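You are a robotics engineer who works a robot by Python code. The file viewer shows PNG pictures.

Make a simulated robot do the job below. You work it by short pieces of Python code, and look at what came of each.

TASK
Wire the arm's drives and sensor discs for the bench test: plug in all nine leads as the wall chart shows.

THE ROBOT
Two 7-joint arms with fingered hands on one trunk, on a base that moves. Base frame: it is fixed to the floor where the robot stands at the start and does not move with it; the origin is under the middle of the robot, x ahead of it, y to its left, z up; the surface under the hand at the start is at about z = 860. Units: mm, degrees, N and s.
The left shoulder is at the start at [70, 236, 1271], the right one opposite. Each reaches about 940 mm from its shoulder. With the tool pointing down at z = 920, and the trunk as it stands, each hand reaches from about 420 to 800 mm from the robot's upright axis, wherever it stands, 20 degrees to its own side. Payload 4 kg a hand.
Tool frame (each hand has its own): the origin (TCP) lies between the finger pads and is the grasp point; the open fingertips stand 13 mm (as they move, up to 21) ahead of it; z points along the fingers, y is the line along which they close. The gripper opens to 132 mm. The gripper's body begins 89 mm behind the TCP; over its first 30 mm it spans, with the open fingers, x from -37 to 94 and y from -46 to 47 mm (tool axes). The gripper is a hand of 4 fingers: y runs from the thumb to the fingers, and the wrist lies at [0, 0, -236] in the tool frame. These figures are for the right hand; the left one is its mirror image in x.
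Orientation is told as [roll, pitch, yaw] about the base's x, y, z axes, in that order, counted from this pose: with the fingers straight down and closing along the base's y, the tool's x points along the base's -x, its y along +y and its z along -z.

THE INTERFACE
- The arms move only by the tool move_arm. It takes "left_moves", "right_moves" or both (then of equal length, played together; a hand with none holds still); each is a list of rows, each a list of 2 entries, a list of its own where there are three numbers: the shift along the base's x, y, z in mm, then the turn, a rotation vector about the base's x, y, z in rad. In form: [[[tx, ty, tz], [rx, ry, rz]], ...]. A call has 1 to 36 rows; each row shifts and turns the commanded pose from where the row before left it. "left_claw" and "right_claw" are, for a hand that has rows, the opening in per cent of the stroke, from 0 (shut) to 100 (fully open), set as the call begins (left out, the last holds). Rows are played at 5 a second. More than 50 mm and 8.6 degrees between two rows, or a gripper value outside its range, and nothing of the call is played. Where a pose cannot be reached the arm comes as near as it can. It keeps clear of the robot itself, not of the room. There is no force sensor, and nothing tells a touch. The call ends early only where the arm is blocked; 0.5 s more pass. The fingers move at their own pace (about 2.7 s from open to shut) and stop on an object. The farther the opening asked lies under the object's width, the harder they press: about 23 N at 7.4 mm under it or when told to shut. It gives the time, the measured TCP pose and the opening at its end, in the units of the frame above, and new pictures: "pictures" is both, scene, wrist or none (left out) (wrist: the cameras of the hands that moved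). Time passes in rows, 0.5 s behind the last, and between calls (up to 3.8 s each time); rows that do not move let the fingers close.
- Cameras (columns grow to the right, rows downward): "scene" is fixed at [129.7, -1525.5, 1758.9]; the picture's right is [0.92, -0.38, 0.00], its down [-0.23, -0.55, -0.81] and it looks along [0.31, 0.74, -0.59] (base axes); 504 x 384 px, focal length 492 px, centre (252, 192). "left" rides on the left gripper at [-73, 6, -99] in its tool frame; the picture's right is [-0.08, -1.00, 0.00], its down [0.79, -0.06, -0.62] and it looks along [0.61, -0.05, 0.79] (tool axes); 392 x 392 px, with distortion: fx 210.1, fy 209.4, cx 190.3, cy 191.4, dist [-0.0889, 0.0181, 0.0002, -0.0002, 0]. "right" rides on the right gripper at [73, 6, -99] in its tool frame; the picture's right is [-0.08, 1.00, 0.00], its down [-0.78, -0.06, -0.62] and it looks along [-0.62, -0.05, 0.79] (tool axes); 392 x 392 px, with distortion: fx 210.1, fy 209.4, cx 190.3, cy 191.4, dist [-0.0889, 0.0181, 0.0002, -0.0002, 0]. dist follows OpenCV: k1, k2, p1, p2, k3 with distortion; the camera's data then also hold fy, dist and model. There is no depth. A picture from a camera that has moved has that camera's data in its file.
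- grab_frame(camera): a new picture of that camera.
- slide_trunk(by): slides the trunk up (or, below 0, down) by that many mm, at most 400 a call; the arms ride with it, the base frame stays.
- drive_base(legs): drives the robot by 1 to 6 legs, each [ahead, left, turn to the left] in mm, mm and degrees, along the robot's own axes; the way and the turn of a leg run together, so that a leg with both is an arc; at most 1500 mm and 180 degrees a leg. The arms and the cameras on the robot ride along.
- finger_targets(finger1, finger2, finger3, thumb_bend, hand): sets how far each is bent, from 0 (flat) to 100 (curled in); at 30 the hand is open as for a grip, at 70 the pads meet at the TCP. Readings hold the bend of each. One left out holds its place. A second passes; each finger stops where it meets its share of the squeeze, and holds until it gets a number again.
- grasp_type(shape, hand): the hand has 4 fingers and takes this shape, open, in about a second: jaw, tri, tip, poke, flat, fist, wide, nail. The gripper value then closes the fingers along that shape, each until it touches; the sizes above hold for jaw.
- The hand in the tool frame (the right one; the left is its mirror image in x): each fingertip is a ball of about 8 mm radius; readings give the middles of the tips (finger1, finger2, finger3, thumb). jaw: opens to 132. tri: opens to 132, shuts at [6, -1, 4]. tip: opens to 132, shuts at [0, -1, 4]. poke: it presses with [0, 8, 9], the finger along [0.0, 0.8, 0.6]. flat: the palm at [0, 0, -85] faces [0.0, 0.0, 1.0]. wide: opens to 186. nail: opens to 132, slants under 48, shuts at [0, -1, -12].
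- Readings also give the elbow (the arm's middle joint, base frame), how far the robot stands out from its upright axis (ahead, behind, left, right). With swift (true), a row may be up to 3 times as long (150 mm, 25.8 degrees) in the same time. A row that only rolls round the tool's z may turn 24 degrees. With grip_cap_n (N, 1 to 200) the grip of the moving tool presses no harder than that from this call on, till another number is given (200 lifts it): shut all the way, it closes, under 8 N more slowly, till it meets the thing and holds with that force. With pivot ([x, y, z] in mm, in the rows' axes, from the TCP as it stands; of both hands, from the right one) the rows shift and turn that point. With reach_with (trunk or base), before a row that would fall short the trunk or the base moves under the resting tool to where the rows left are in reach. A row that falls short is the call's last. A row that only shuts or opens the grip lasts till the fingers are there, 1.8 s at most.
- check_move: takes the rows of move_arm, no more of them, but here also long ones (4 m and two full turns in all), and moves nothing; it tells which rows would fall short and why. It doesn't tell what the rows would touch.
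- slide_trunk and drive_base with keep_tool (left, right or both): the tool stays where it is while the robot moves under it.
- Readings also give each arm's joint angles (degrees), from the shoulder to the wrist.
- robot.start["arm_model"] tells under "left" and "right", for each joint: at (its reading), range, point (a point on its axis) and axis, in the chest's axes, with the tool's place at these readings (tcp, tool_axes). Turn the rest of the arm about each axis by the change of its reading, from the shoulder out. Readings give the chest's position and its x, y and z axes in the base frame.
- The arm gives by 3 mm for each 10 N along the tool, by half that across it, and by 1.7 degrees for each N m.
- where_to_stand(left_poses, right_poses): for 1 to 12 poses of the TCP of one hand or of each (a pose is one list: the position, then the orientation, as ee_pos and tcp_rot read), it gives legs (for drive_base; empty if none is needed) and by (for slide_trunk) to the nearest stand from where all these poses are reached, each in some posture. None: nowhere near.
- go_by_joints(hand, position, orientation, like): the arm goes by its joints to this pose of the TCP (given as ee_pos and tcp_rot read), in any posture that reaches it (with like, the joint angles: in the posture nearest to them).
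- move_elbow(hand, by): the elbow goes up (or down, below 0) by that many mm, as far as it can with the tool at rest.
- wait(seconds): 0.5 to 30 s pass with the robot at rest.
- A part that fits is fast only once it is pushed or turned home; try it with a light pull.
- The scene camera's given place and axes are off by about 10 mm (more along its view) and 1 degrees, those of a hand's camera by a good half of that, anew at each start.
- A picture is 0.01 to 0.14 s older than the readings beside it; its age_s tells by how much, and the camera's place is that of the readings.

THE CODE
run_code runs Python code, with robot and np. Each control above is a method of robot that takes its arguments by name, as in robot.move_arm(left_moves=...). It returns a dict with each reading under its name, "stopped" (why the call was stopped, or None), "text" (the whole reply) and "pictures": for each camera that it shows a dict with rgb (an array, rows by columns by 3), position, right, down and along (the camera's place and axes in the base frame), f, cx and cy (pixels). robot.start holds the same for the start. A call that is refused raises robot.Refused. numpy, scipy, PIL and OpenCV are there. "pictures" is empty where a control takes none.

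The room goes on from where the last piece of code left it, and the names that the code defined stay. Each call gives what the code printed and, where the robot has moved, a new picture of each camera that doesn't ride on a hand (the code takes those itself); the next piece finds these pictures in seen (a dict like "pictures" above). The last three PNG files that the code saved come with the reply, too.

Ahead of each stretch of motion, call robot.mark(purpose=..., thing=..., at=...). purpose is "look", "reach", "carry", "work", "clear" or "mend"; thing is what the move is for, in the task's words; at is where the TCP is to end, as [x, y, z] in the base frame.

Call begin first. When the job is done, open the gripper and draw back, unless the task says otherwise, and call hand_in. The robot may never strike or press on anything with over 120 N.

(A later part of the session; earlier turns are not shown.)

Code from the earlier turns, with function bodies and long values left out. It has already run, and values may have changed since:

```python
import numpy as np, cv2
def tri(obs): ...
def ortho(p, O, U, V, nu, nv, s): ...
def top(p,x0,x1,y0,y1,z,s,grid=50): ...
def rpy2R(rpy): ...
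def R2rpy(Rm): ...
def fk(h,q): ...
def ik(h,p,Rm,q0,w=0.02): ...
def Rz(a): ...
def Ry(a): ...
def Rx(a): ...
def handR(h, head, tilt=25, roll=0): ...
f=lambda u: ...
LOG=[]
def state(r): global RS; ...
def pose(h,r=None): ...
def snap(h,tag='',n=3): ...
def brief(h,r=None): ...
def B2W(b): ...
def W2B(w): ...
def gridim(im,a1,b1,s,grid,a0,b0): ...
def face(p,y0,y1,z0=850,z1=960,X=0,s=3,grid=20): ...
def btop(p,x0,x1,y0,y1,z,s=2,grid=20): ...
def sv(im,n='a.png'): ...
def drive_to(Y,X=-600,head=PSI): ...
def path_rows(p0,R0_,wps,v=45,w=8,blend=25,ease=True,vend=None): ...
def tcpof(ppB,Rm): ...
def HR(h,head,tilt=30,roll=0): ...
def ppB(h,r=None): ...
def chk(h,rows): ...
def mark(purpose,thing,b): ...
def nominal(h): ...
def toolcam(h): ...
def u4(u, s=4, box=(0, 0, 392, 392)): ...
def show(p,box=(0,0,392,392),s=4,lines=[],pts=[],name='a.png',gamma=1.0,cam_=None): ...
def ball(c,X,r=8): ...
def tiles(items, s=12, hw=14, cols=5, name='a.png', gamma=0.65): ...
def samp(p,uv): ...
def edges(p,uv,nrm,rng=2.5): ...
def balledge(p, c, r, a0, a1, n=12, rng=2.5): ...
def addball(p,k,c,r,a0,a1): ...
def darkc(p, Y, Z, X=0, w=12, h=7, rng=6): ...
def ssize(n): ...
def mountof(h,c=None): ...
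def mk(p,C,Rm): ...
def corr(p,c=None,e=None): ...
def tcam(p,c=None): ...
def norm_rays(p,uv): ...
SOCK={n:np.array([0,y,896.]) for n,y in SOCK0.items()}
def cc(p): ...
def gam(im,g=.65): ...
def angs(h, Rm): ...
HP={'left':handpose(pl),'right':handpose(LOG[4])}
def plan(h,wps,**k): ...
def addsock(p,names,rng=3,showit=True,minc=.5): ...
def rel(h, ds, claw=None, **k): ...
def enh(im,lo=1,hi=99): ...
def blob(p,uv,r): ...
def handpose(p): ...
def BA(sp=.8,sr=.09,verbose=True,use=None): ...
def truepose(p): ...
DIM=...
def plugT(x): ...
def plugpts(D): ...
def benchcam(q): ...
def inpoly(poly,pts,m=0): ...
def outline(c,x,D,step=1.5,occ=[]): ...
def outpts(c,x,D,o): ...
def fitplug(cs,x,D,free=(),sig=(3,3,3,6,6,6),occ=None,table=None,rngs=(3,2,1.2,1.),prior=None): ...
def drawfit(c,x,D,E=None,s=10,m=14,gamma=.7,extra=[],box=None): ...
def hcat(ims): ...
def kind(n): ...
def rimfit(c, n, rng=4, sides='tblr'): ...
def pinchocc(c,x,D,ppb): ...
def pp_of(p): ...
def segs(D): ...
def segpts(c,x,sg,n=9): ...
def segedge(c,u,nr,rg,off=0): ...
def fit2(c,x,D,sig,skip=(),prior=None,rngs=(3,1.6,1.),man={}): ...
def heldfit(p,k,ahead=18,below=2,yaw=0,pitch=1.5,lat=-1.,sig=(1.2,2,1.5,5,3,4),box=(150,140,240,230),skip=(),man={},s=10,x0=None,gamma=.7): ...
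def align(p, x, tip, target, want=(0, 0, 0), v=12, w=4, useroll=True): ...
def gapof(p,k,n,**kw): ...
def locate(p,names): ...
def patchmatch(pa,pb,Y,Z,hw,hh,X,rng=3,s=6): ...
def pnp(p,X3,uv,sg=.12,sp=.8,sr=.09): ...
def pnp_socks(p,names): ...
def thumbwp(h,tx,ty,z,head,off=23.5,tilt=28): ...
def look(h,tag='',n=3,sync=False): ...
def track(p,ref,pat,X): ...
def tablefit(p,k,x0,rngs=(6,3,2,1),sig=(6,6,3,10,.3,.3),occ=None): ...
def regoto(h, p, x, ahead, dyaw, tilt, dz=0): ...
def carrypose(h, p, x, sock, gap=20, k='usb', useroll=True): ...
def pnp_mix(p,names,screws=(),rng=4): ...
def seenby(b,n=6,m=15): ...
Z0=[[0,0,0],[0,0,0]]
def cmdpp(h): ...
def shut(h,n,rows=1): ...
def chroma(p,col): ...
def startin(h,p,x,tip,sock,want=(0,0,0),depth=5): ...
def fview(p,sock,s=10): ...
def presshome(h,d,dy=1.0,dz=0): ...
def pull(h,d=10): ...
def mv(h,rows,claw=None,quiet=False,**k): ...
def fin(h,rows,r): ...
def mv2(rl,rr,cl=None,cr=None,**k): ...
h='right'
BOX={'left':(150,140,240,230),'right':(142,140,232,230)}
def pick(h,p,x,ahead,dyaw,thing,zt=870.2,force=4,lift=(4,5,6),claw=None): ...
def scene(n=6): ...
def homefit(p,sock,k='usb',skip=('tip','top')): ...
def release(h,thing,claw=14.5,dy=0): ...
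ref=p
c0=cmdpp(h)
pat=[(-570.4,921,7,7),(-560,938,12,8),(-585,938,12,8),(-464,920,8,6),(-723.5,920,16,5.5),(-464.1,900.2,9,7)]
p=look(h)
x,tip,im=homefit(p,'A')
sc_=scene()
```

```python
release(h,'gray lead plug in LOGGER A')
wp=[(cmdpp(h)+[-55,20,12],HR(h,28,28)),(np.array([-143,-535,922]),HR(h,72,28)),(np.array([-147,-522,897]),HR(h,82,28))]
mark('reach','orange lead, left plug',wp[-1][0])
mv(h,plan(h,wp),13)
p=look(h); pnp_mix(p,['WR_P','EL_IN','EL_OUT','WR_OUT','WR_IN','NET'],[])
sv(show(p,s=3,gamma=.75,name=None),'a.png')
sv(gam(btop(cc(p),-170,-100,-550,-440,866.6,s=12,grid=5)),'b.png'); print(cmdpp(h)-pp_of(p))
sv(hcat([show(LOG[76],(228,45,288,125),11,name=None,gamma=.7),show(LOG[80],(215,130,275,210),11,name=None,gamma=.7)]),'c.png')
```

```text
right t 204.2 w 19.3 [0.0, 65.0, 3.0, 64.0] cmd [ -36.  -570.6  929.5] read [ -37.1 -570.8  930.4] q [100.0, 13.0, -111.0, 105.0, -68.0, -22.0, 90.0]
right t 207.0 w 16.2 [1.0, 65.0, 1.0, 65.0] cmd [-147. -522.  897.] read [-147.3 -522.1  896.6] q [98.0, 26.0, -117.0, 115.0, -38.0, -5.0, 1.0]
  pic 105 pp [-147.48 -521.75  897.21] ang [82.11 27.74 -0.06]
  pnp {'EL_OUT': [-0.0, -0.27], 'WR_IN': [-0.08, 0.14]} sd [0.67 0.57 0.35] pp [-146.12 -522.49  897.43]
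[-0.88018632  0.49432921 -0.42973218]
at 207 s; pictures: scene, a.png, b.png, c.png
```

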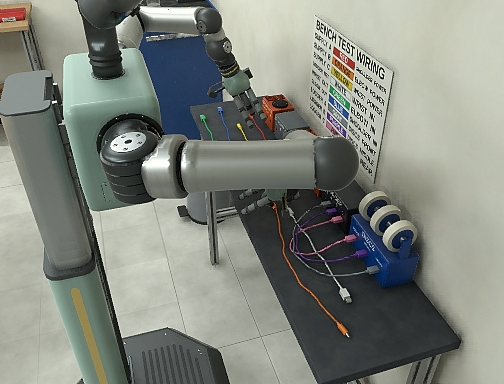

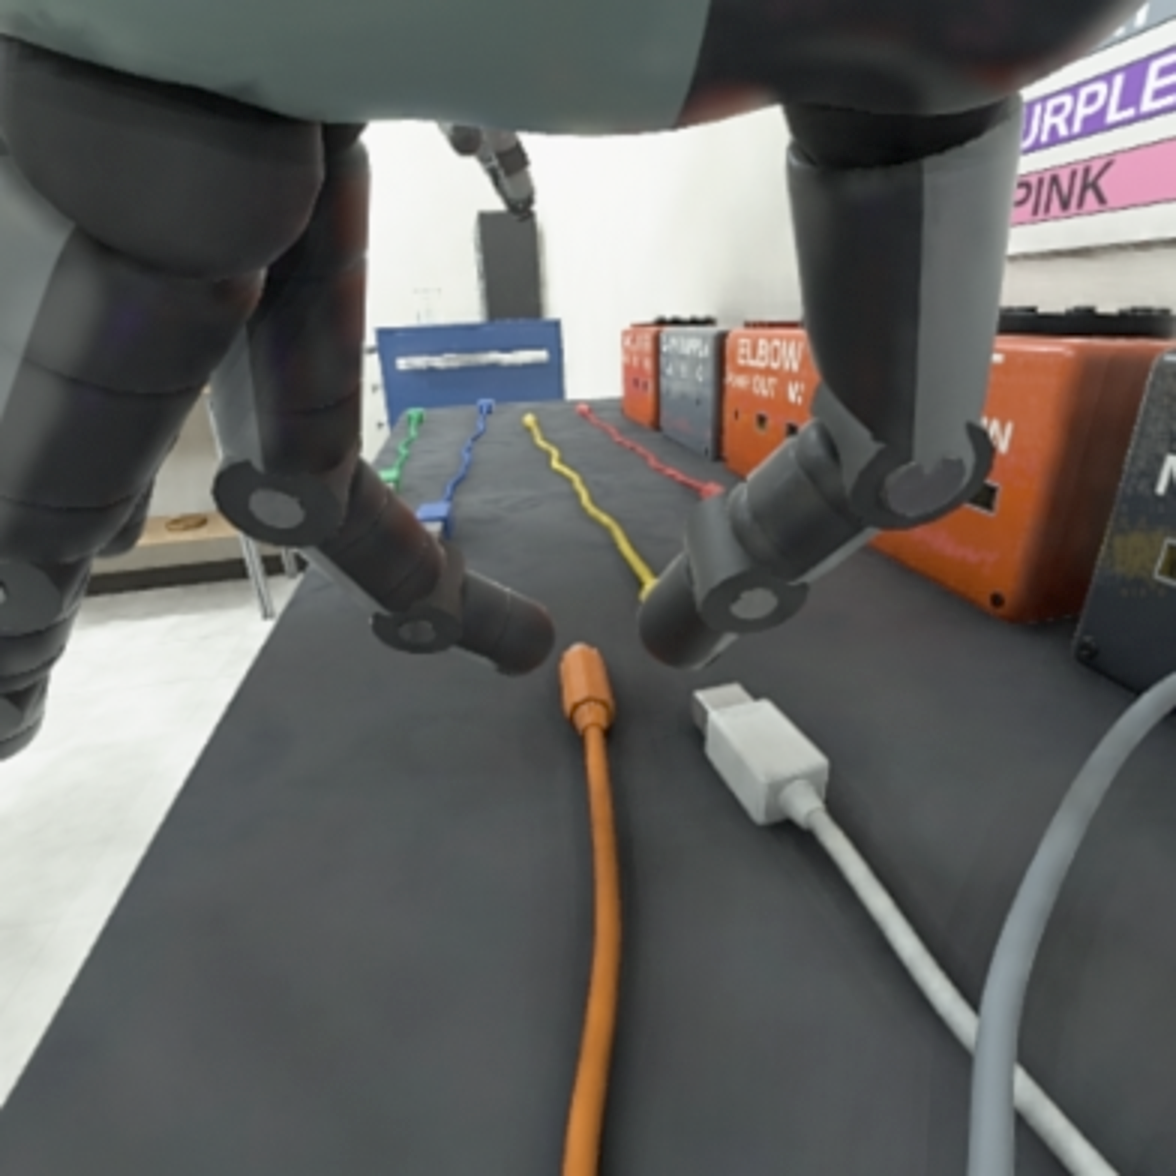

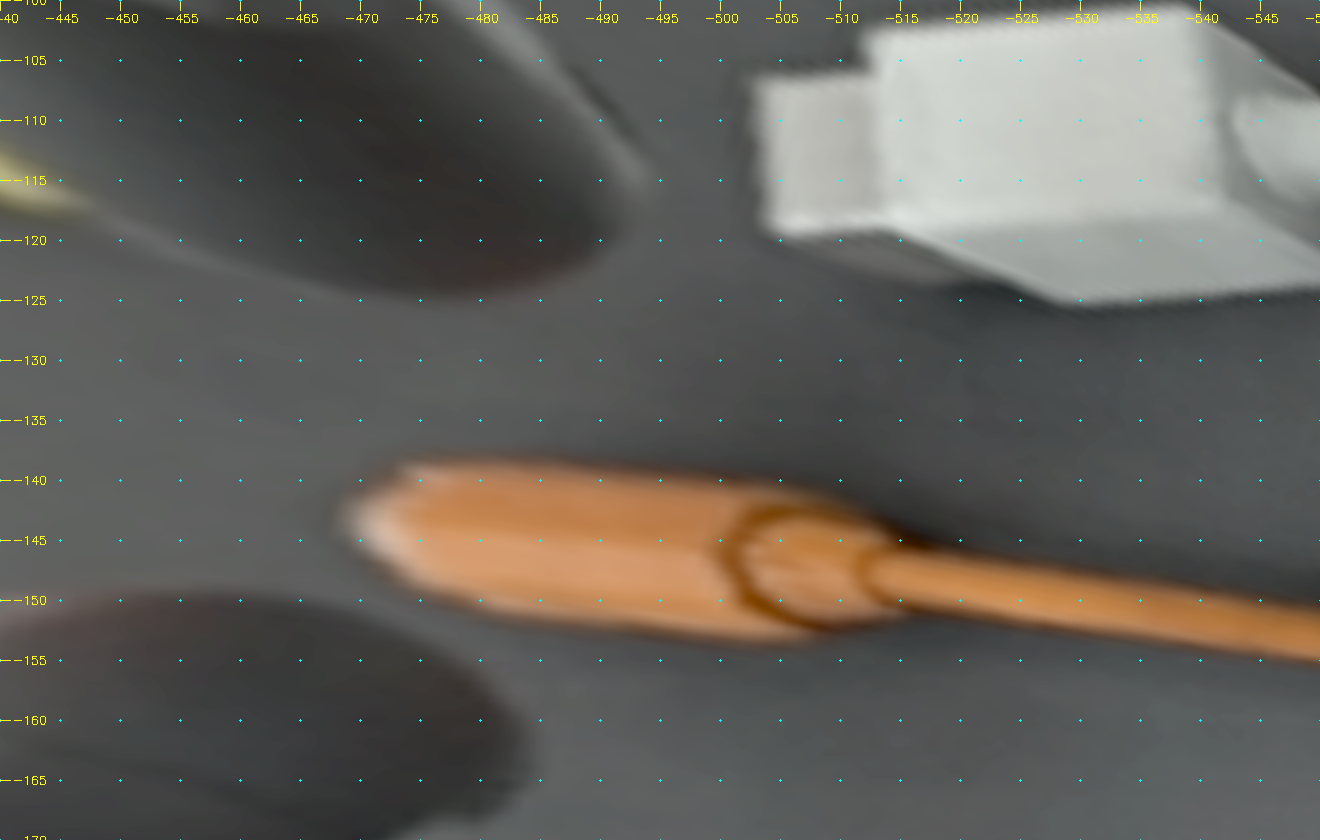

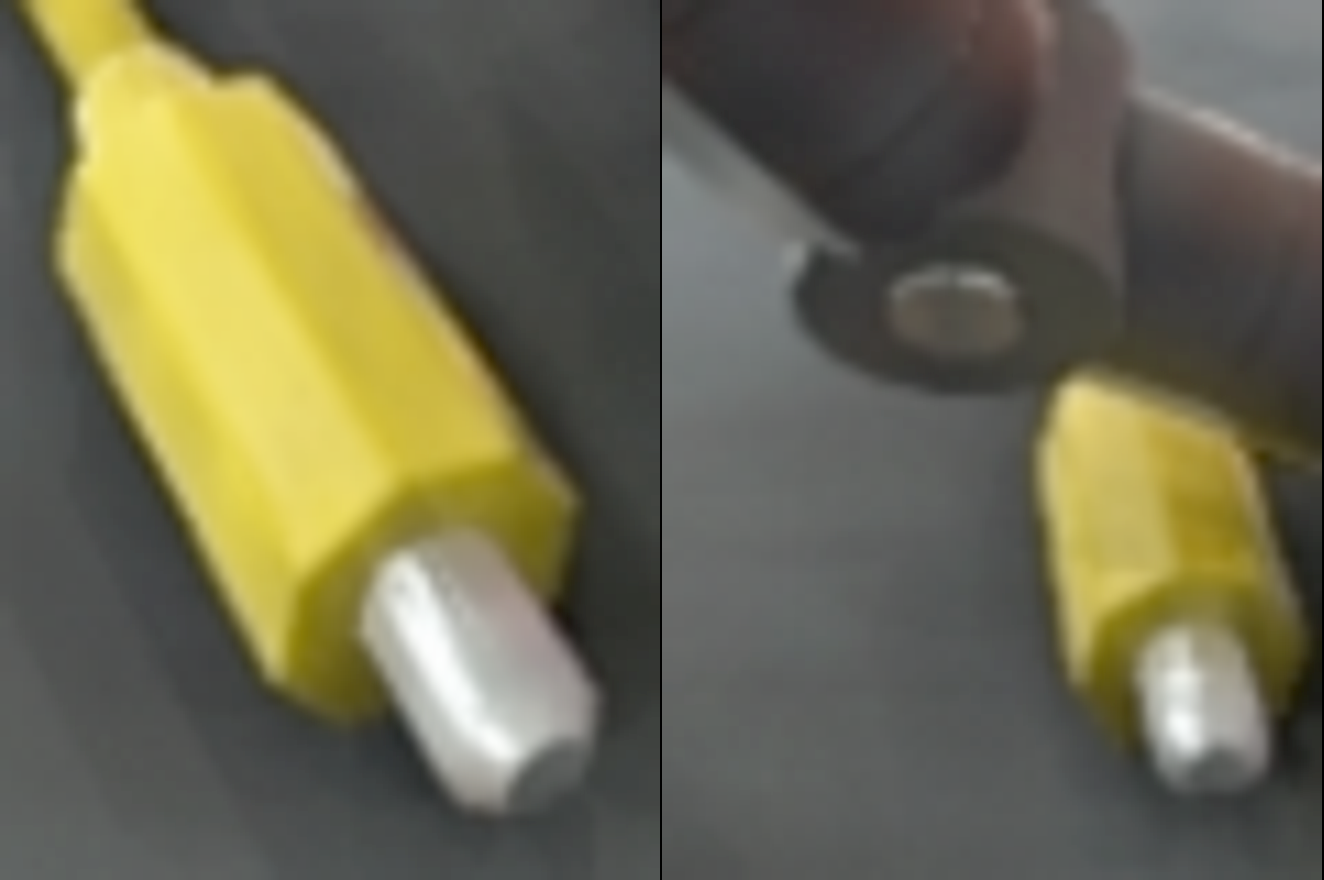

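```python
DIM['dc']=dict(L=25.8,W=12.5,H=12.5,l=9.5,w=5.5,h=5.5,ch=1.5,rho=.3,round=True)
g,R2=pick(h,p,[-144.4,-480.5,866.6,84,0,0],19,0,'orange lead, left plug',zt=870.0,force=3)
pa=look(h); print(RS['right_fingertips'])
mark('carry','orange plug, outward out of the white lead\'s way',[-218,-530,872])
rel(h,[(0,0,2),(0,0,2),(0,0,2.5)])
p=look(h); print(RS['right_fingertips'])
sv(hcat([show(q,BOX[h],10,name=None,gamma=.7) for q in (pa,p)]),'a.png')
```

```text
regrip shift [ 0.7 23.   0. ]
right t 208.3 w 16.7 [1.0, 65.0, 1.0, 65.0] cmd [-146.3 -499.   869.6] read [-147.2 -497.7  871.4] q [94.0, 22.0, -119.0, 110.0, -35.0, -6.0, -1.0]
right t 209.4 w 8.3 [5.0, 69.0, 4.0, 67.0] cmd [-146.3 -499.   869.6] read [-146.2 -496.9  871.3] q [94.0, 22.0, -119.0, 110.0, -35.0, -6.0, -1.0]
  pic 106 pp [-147.1  -497.54  870.85] ang [83.84 28.3  -0.24]
[[22.5, 98.8, -10.5], [0.4, 10.5, 4.9], [-23.6, 99.7, -10.3], [0.0, -14.3, 2.5]]
right t 210.5 w 5.7 [14.0, 69.0, 14.0, 67.0] cmd [-146.3 -499.   876.1] read [-147.4 -497.8  876.4] q [95.0, 22.0, -118.0, 111.0, -35.0, -6.0, -0.0]
  pic 107 pp [-147.67 -498.09  875.86] ang [83.89 28.16 -0.02]
[[22.4, 90.8, -2.5], [0.4, 10.5, 4.9], [-23.2, 91.0, -3.4], [0.4, -13.0, 3.4]]
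at 211 s; pictures: scene, a.png
```

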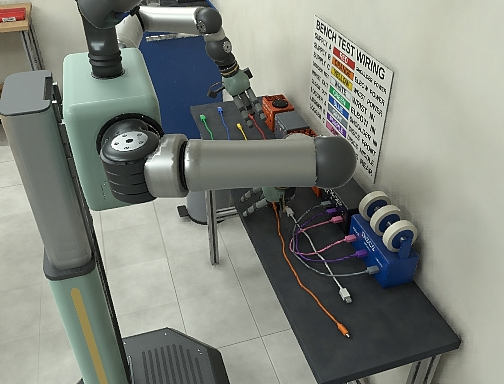

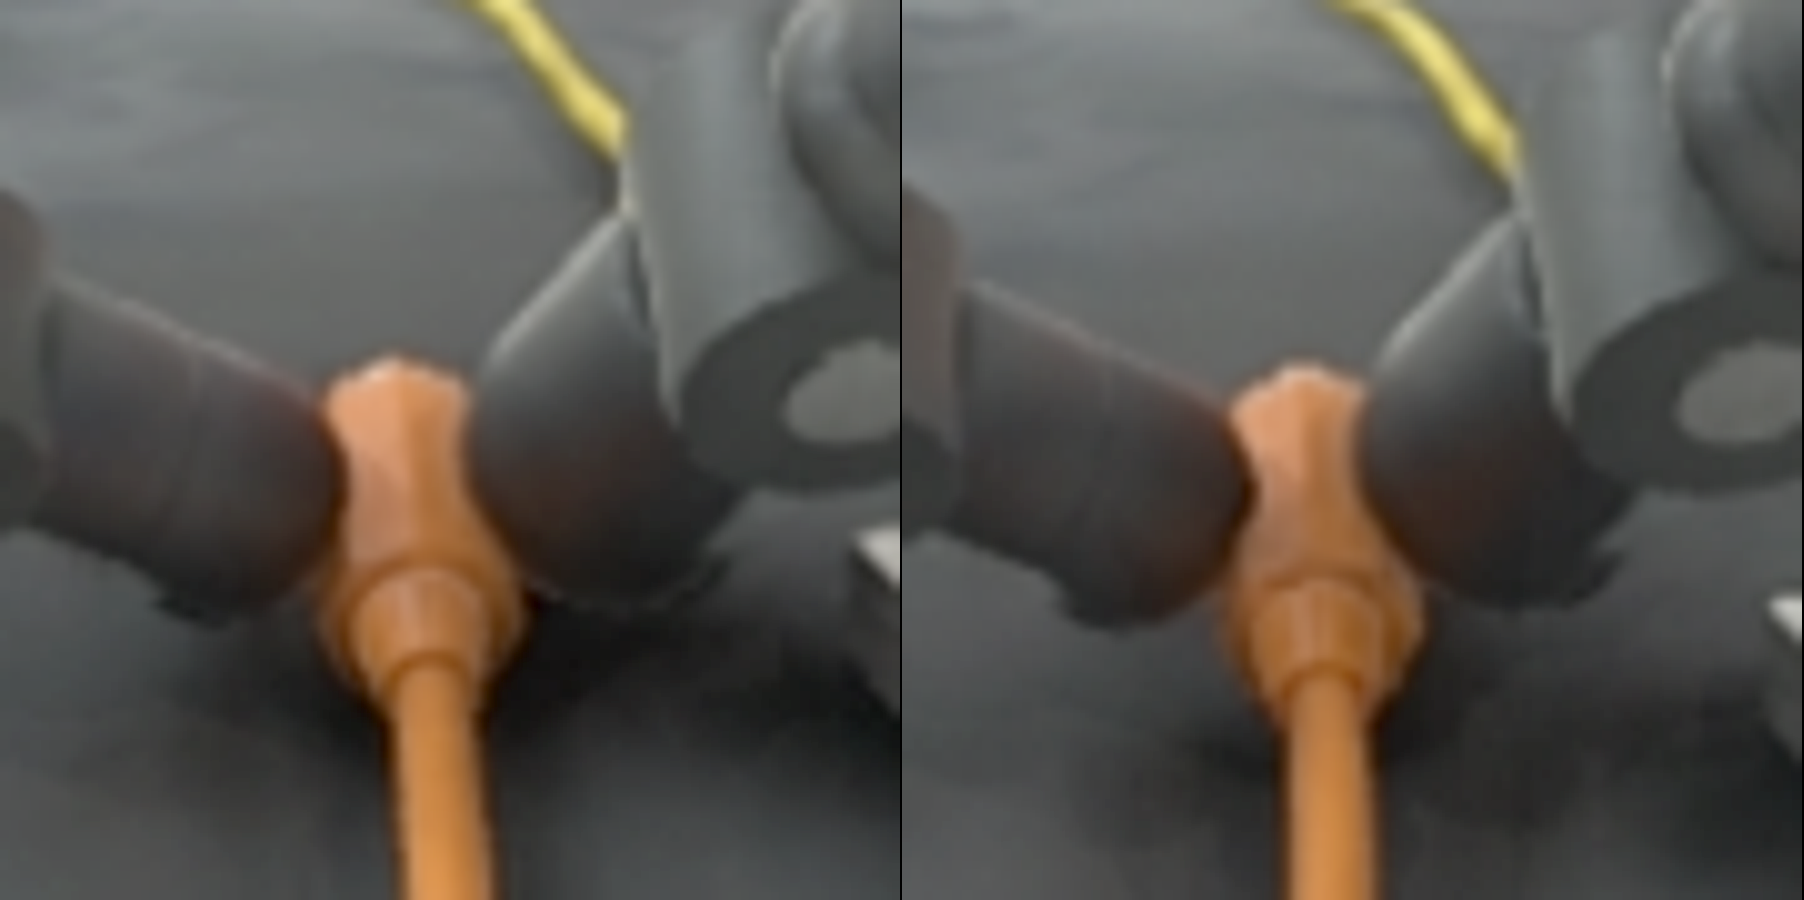

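```python
Rn=HR(h,95,28)
mv(h,plan(h,[(np.array([-216,-535,876]),Rn),(np.array([-216,-535,872]),Rn)],v=18,blend=2))
p=look(h); print(RS['right_fingertips'])
sv(hcat([show(p,BOX[h],10,name=None,gamma=.7),show(p,s=2,name=None,gamma=.7)]),'a.png')
sc_=scene(); sv(gam(btop(sc_,-260,0,-1080,-400,866,s=2.3,grid=20)),'b.png')
```

```text
right t 212.1 w 4.3 [14.0, 71.0, 14.0, 68.0] cmd [-216. -535.  872.] read [-217.  -535.2  874.4] q [94.0, 28.0, -121.0, 121.0, -34.0, -7.0, -11.0]
  pic 108 pp [-217.38 -535.06  874.08] ang [95.04 28.12 -0.16]
[[22.4, 90.8, -2.5], [0.0, 6.4, 4.0], [-23.2, 91.0, -3.4], [0.4, -11.5, 1.9]]
at 212 s; pictures: scene, a.png, b.png
```

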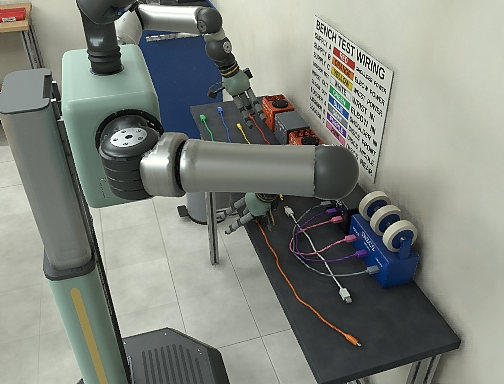

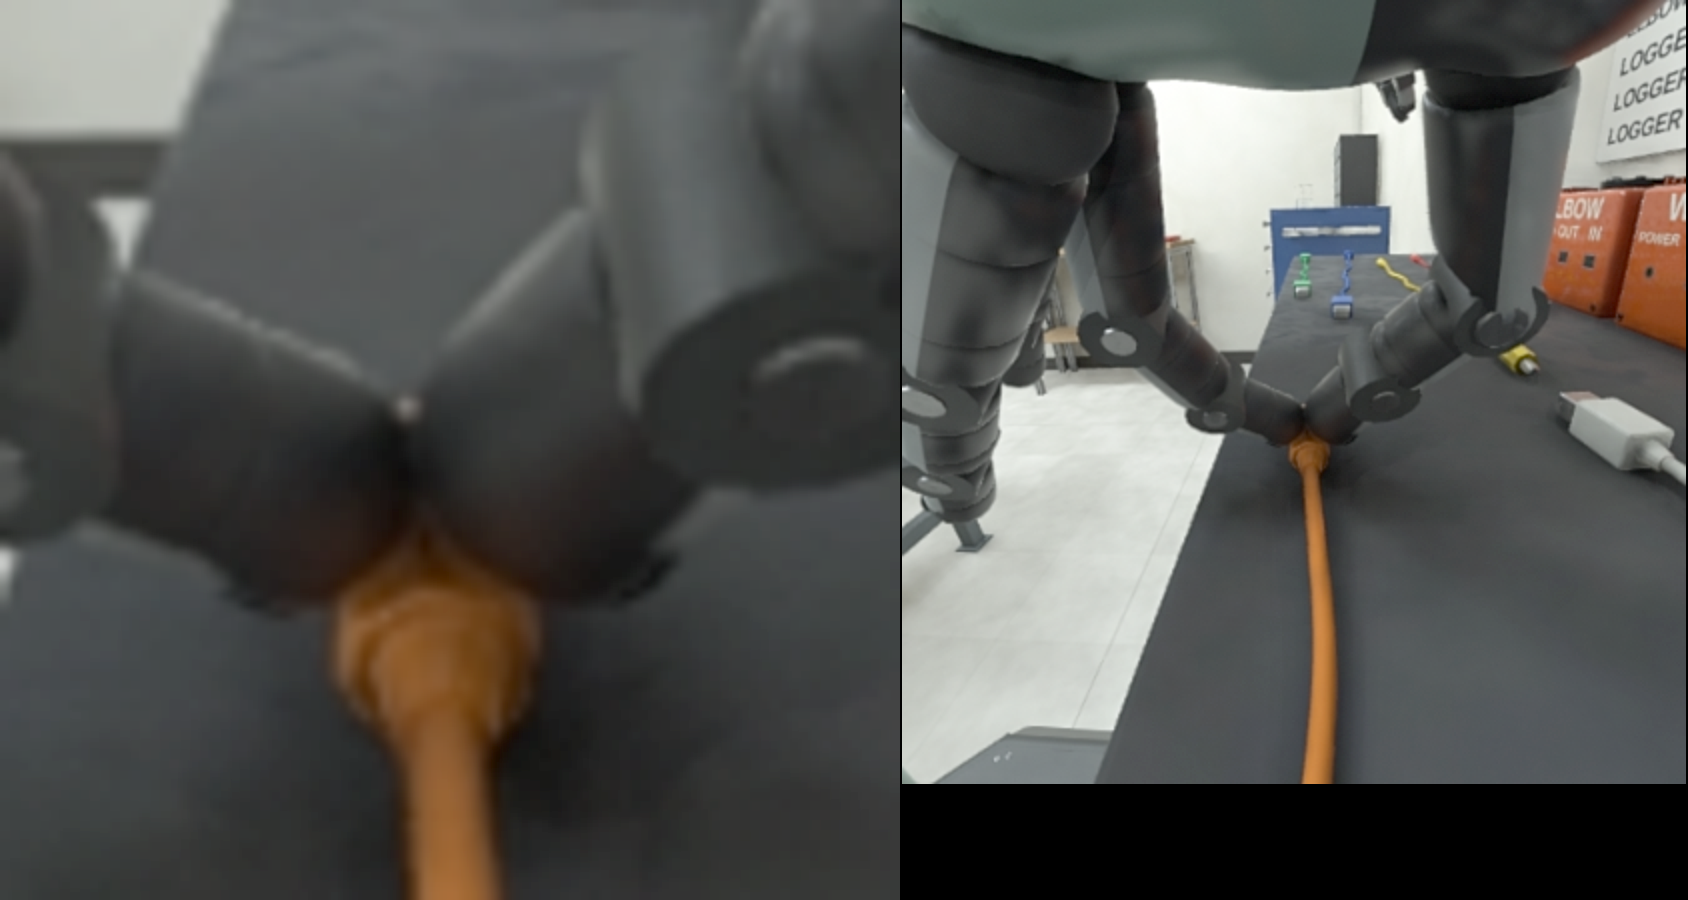

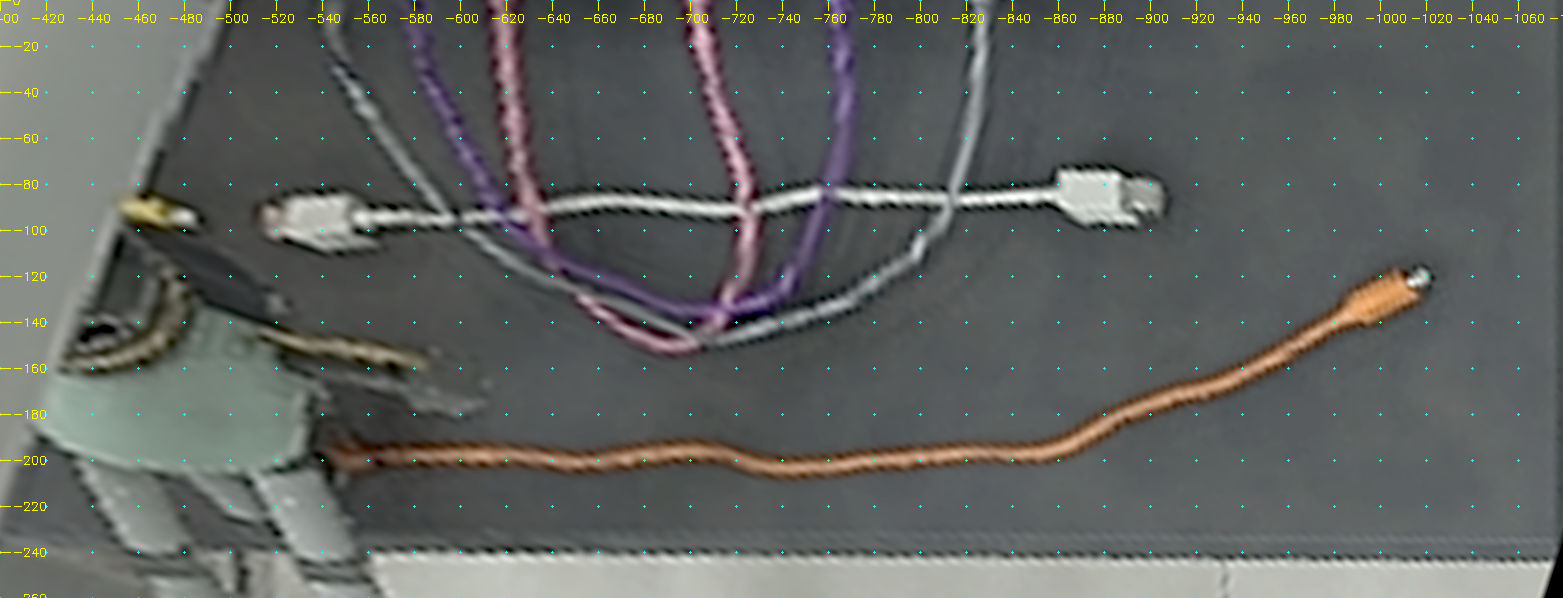

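```python
sv(np.vstack([gam(btop(cc(LOG[i]),-140,-80,-560,-400,866.6,s=8,grid=10)) for i in (108,99)]),'a.png')
p0=cmdpp('right')
rr=plan('right',[(p0+[2,-3,25],HP['right'][1]),(np.array([-160,-620,960]),HR('right',60,28)),(np.array([-95,-800,1030]),HR('right',20,28)),(np.array([-70,-1000,1050]),HR('right',0,28))])
chk('right',rr)
rl=plan('left',[(np.array([-130,-320,985]),HR('left',-45,18)),(np.array([-112,-438,902]),HR('left',-90,12))]); chk('left',rl)
chk('left',plan('left',[(np.array([-130,-320,985]),HR('left',-45,18)),(np.array([-112,-438,902]),HR('left',-90,12)),(np.array([-112,-530,880]),HR('left',-90,28)),(np.array([-99,-859,871]),HR('left',-90,28)),(np.array([-200,-820,890]),HR('left',-80,28)),(np.array([-205,-680,890]),HR('left',-65,28)),(np.array([-160,-560,900]),HR('left',-30,28)),(np.array([-52,-534,903]),HR('left',0,28))],v=100,w=20))
```

```text
16 every row is in reach
right fingertips at the last pose, as now bent (base frame): [[629.0, -898.0, 1046.0], [646.0, -984.0, 1051.0], [669.0, -901.0, 1068.0], [644.0, -1001.0, 1052.0]]
13 every row is in reach
left fingertips at the last pose, as now bent (base frame): [[549.0, -396.0, 914.0], [630.0, -428.0, 902.0], [545.0, -441.0, 922.0], [668.0, -431.0, 903.0]]
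16 left hand would fall short: row 10, 11, 12, 13, 14, 15, 16 (row 10: the arm would meet the other arm; short by 67.0 mm and 6.0 degrees; another posture of the arm reaches the last pose; with reach_with the robot looks for a place from which the rows are in reach)
left fingertips at the last pose, as now bent (base frame): [[666.0, -630.0, 907.0], [700.0, -548.0, 903.0], [707.0, -633.0, 928.0], [703.0, -510.0, 903.0]]
at 212 s; pictures: scene, a.png
```

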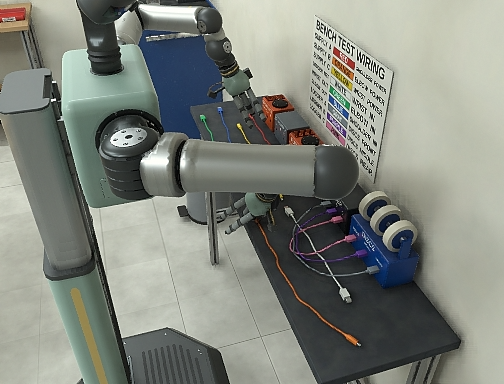

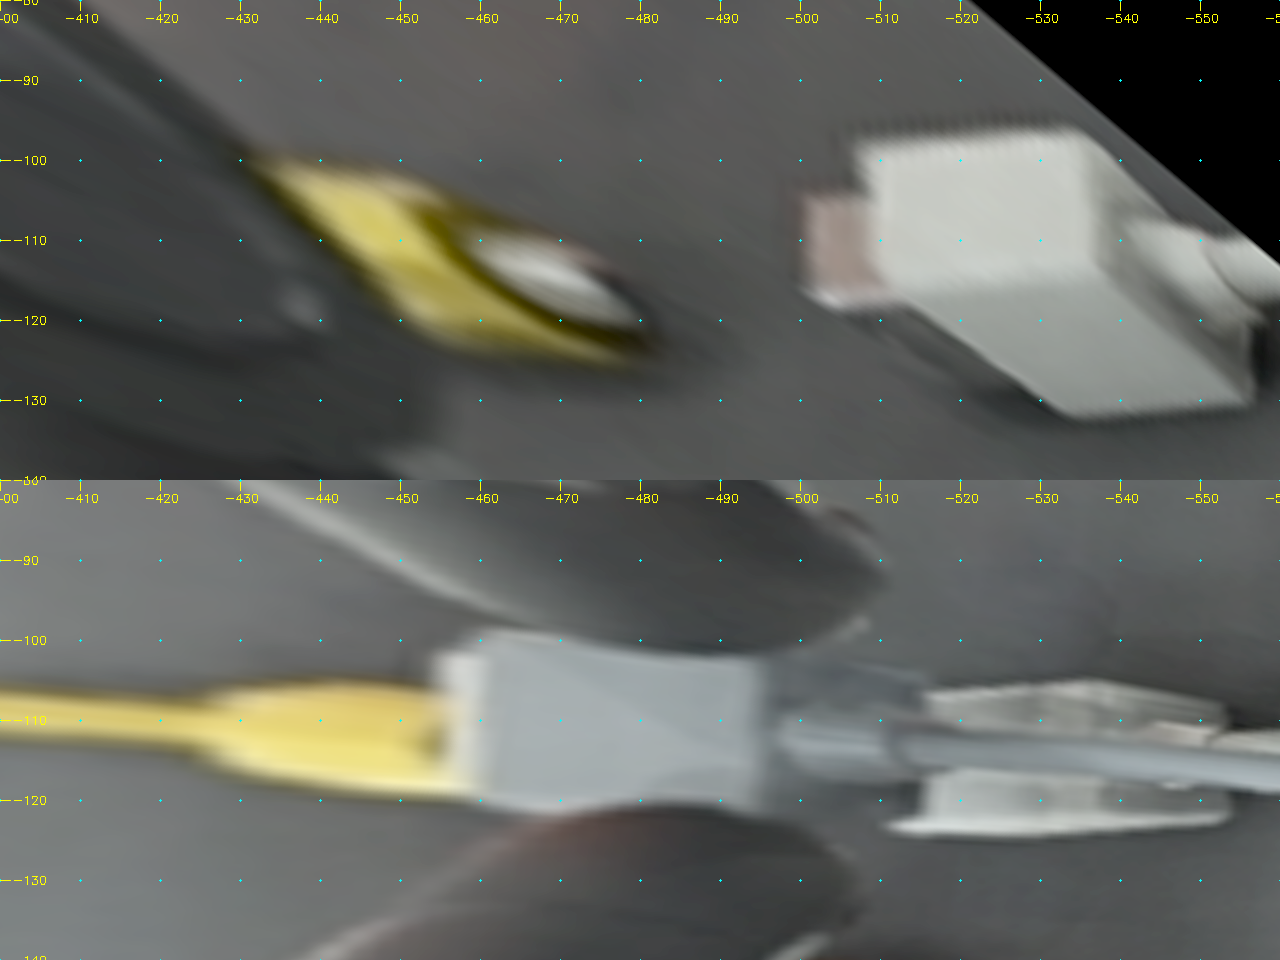

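```python
mark('clear','orange plug',p0+[2,-3,25])
rel('right',[(0,0,0),(0,0,4),(1,-1,10),(1,-2,11)],15)
rr=plan('right',[(np.array([-160,-620,960]),HR('right',60,28)),(np.array([-95,-800,1030]),HR('right',20,28)),(np.array([-70,-1000,1050]),HR('right',0,28))])
h='left'
rl=[Z0]*3+plan(h,[(np.array([-130,-320,985]),HR(h,-45,18)),(np.array([-111,-434,900]),HR(h,-92,12))])
mark('reach','yellow lead, right plug',[-111,-434,900])
mv2(rl,rr,cl=13)
p=look(h); pnp_mix(p,['NET','WR_IN'],[])
sv(show(p,s=3,gamma=.75,name=None),'a.png')
sv(gam(btop(cc(p),-135,-90,-555,-420,866.6,s=11,grid=5)),'b.png'); print(cmdpp(h)-pp_of(p))
```

```text
right t 214.4 w 21.2 [7.0, 64.0, 2.0, 63.0] cmd [-214. -538.  897.] read [-216.9 -539.1  898.3] q [97.0, 30.0, -120.0, 123.0, -36.0, -5.0, -9.0]
left t 218.9 w 15.9 [1.0, 65.0, 1.0, 66.0] cmd [-111. -434.  900.] read [-110.8 -436.3  901.6] q [94.0, 39.0, -106.0, 109.0, -65.0, 3.0, -22.0]
right t 218.9 w 21.2 [1.0, 64.0, 2.0, 63.0] cmd [  -70. -1000.  1050.] read [ -71.4 -999.4 1051. ] q [126.0, 83.0, -117.0, 118.0, -72.0, -8.0, 32.0]
  pic 109 pp [-110.42 -435.57  901.29] ang [-91.9   11.99  -0.09]
  pnp {'WR_IN': [0.02, -0.0]} sd [0.49 0.58 0.41] pp [-110.1  -435.33  901.38]
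[-0.90154004  1.32536193 -1.37978366]
at 219 s; pictures: scene, a.png, b.png
```

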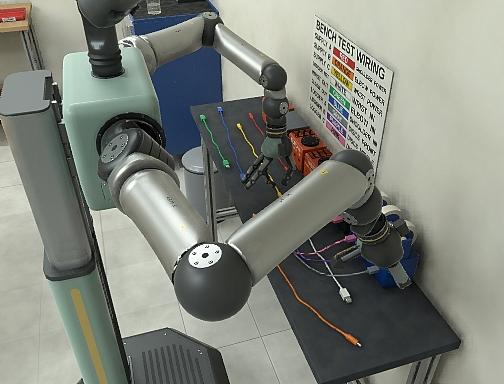

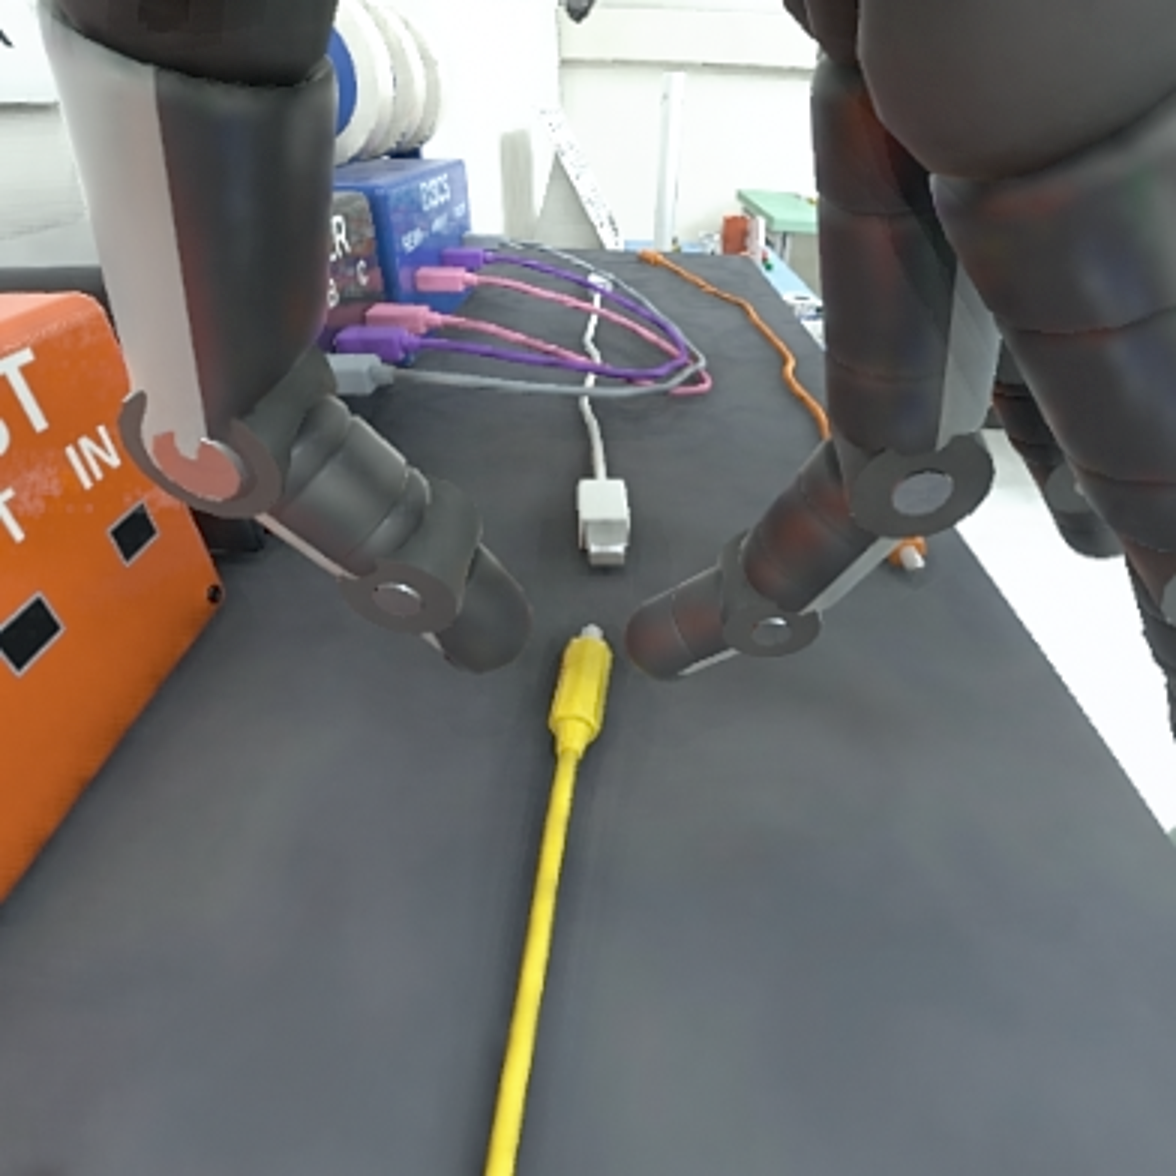

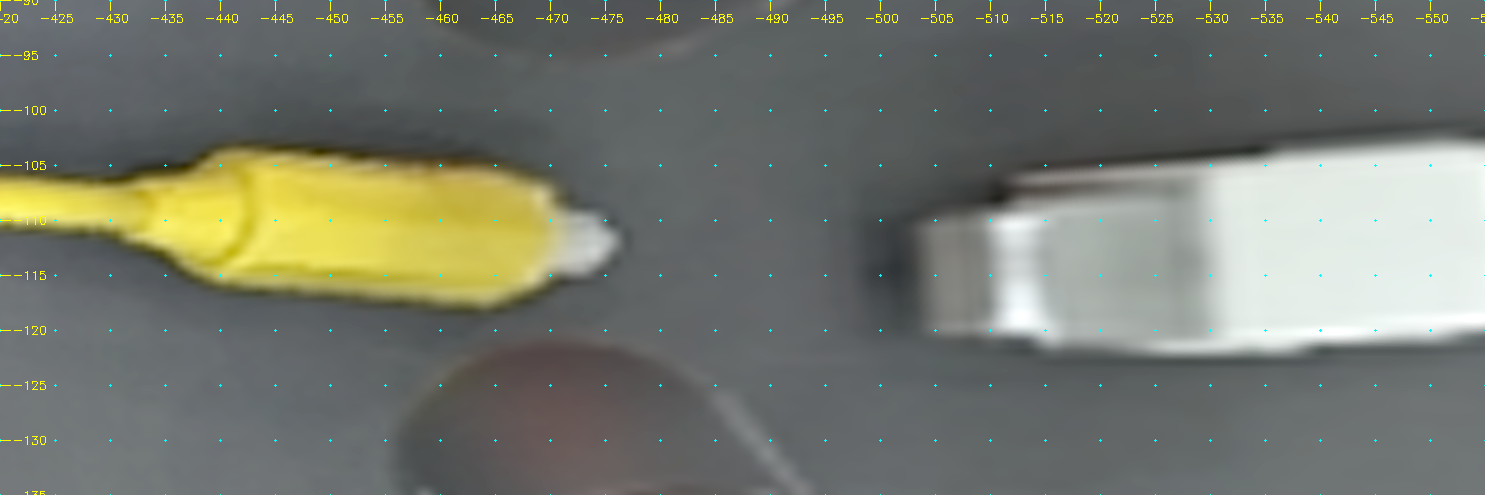

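```python
pY=p
def pick(h,p,x,ahead,dyaw,thing,zt=870.0,force=3.5,tilt=28,claw=None):
    p0,d,R2=regoto(h,p,np.array(x,float),ahead,dyaw,tilt); g=p0+d; g[2]=zt+p0[2]-pp_of(p)[2]
    mark('reach',thing,g)
    mv(h,plan(h,[(g+[0,0,14],R2),(g,R2)],v=14,blend=6),claw)
    shut(h,force); return g,R2
g,R2=pick(h,p,[-111.6,-464.3,866.5,-94.5,0,0],19,0,'yellow lead, right plug',zt=869.2,force=3,tilt=12)
p=look(h); pnp_mix(p,['NET','WR_IN','WR_OUT'],[]); print(RS['left_fingertips'])
tp,Rt=truepose(p); print('tips over bench',(W2B(tp+np.array(p['tips'])@Rt.T)[:,2]-860.4).round(1))
sv(hcat([show(p,BOX[h],10,name=None,gamma=.7),show(p,s=2,name=None,gamma=.7)]),'a.png')
```

```text
regrip shift [  1.2 -10.1   0. ]
left t 220.0 w 15.8 [1.0, 65.0, 1.0, 65.0] cmd [-109.8 -444.1  867.8] read [-110.2 -446.3  871. ] q [90.0, 37.0, -107.0, 106.0, -62.0, 0.0, -26.0]
left t 220.7 w 7.0 [1.0, 68.0, 1.0, 67.0] cmd [-109.8 -444.1  867.8] read [-108.6 -446.2  871.1] q [90.0, 37.0, -107.0, 106.0, -62.0, 0.0, -26.0]
  pic 110 pp [-108.7  -445.8   870.86] ang [-94.53  11.85   0.31]
  pnp {'WR_IN': [0.0, 0.02]} sd [0.53 0.59 0.31] pp [-108.59 -445.99  871.52]
[[-23.1, 102.1, -11.8], [0.2, 10.7, 6.0], [23.4, 102.2, -9.8], [-0.9, -14.5, 4.1]]
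tips over bench [21.5  9.4 29.1 11.2]
at 221 s; pictures: scene, a.png
```

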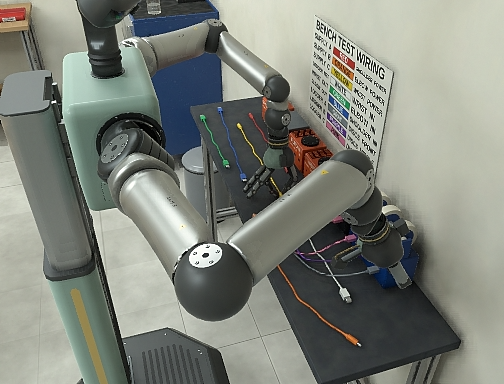

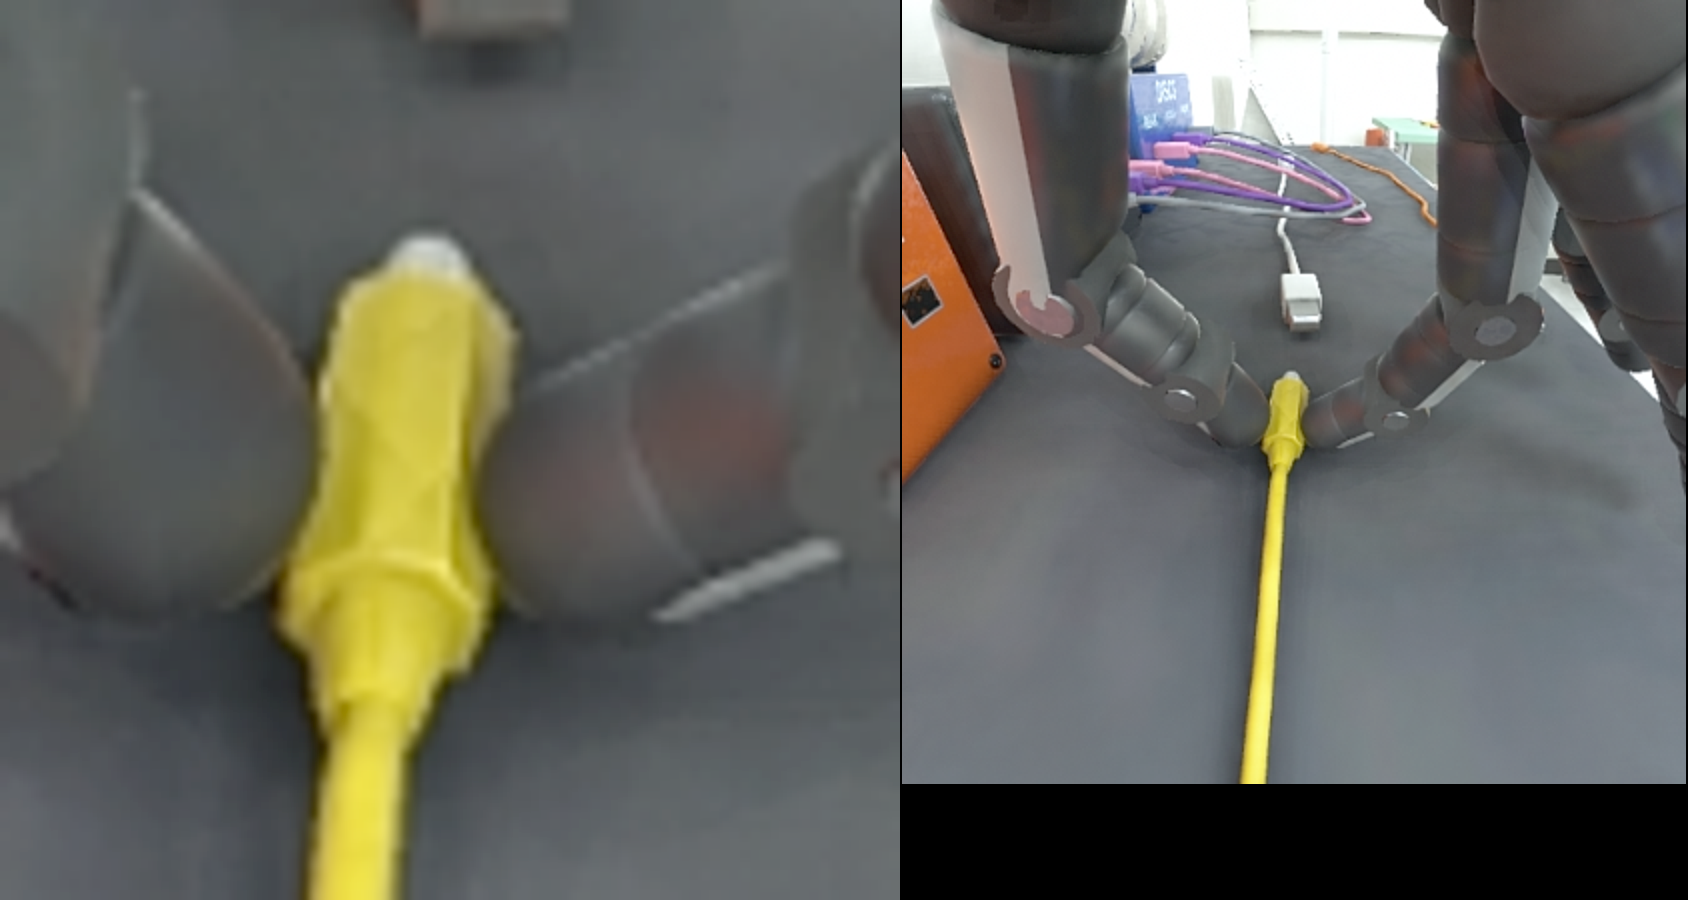

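```python
off=cmdpp(h)*0+[-.9,1.3,-1.4]
mark('carry','yellow plug, onto the white plug for a deeper grip',[-113.3,-531,880.6])
p0=cmdpp(h); A=np.array([-113.3,-531,0])+off; Ra=HR(h,-90,12)
rows=plan(h,[(np.r_[p0[:2],877]+[0,-3,0],R2),(np.array([A[0]+1,-480,886]),HR(h,-92,12)),(A+[0,0,887.5],Ra),(A+[0,0,882.8],Ra)],v=20,blend=1.5,ease=False)
rows=plan(h,[(np.r_[p0[:2],875],R2)],v=4,ease=False)
keep=HP[h]; HP[h]=(tcpof(np.r_[p0[:2],875],R2),R2)
rows+=plan(h,[(np.array([A[0]+2,-470,885]),HR(h,-93,12)),(A+[0,0,888],Ra)],v=26,blend=4,ease=False)
HP[h]=(tcpof(A+[0,0,888],Ra),Ra)
for z,t in ((884.5,12),(882.6,12),(882,17.3),(881.3,22.7),(880.6,28)):
    rows+=plan(h,[(A+[0,0,z],HR(h,-90,t))],ease=False); HP[h]=(tcpof(A+[0,0,z],HR(h,-90,t)),HR(h,-90,t))
HP[h]=keep; print(len(rows))
mv(h,rows)
p=look(h); print(RS['left_fingertips'])
sv(hcat([show(p,BOX[h],10,name=None,gamma=.7),show(p,s=2,name=None,gamma=.7)]),'a.png')
```

```text
11
left t 223.4 w 0.0 [13.0, 71.0, 11.0, 70.0] cmd [-114.2 -529.7  879.2] read [-113.6 -531.9  883.2] q [83.0, 38.0, -100.0, 107.0, -52.0, 1.0, -23.0]
  pic 111 pp [-113.11 -531.14  883.16] ang [-90.09  27.72  -0.12]
[[-22.9, 91.7, -4.3], [0.5, 4.2, 5.7], [24.2, 92.8, -3.6], [-0.3, -9.9, 3.2]]
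at 223 s; pictures: scene, a.png
```

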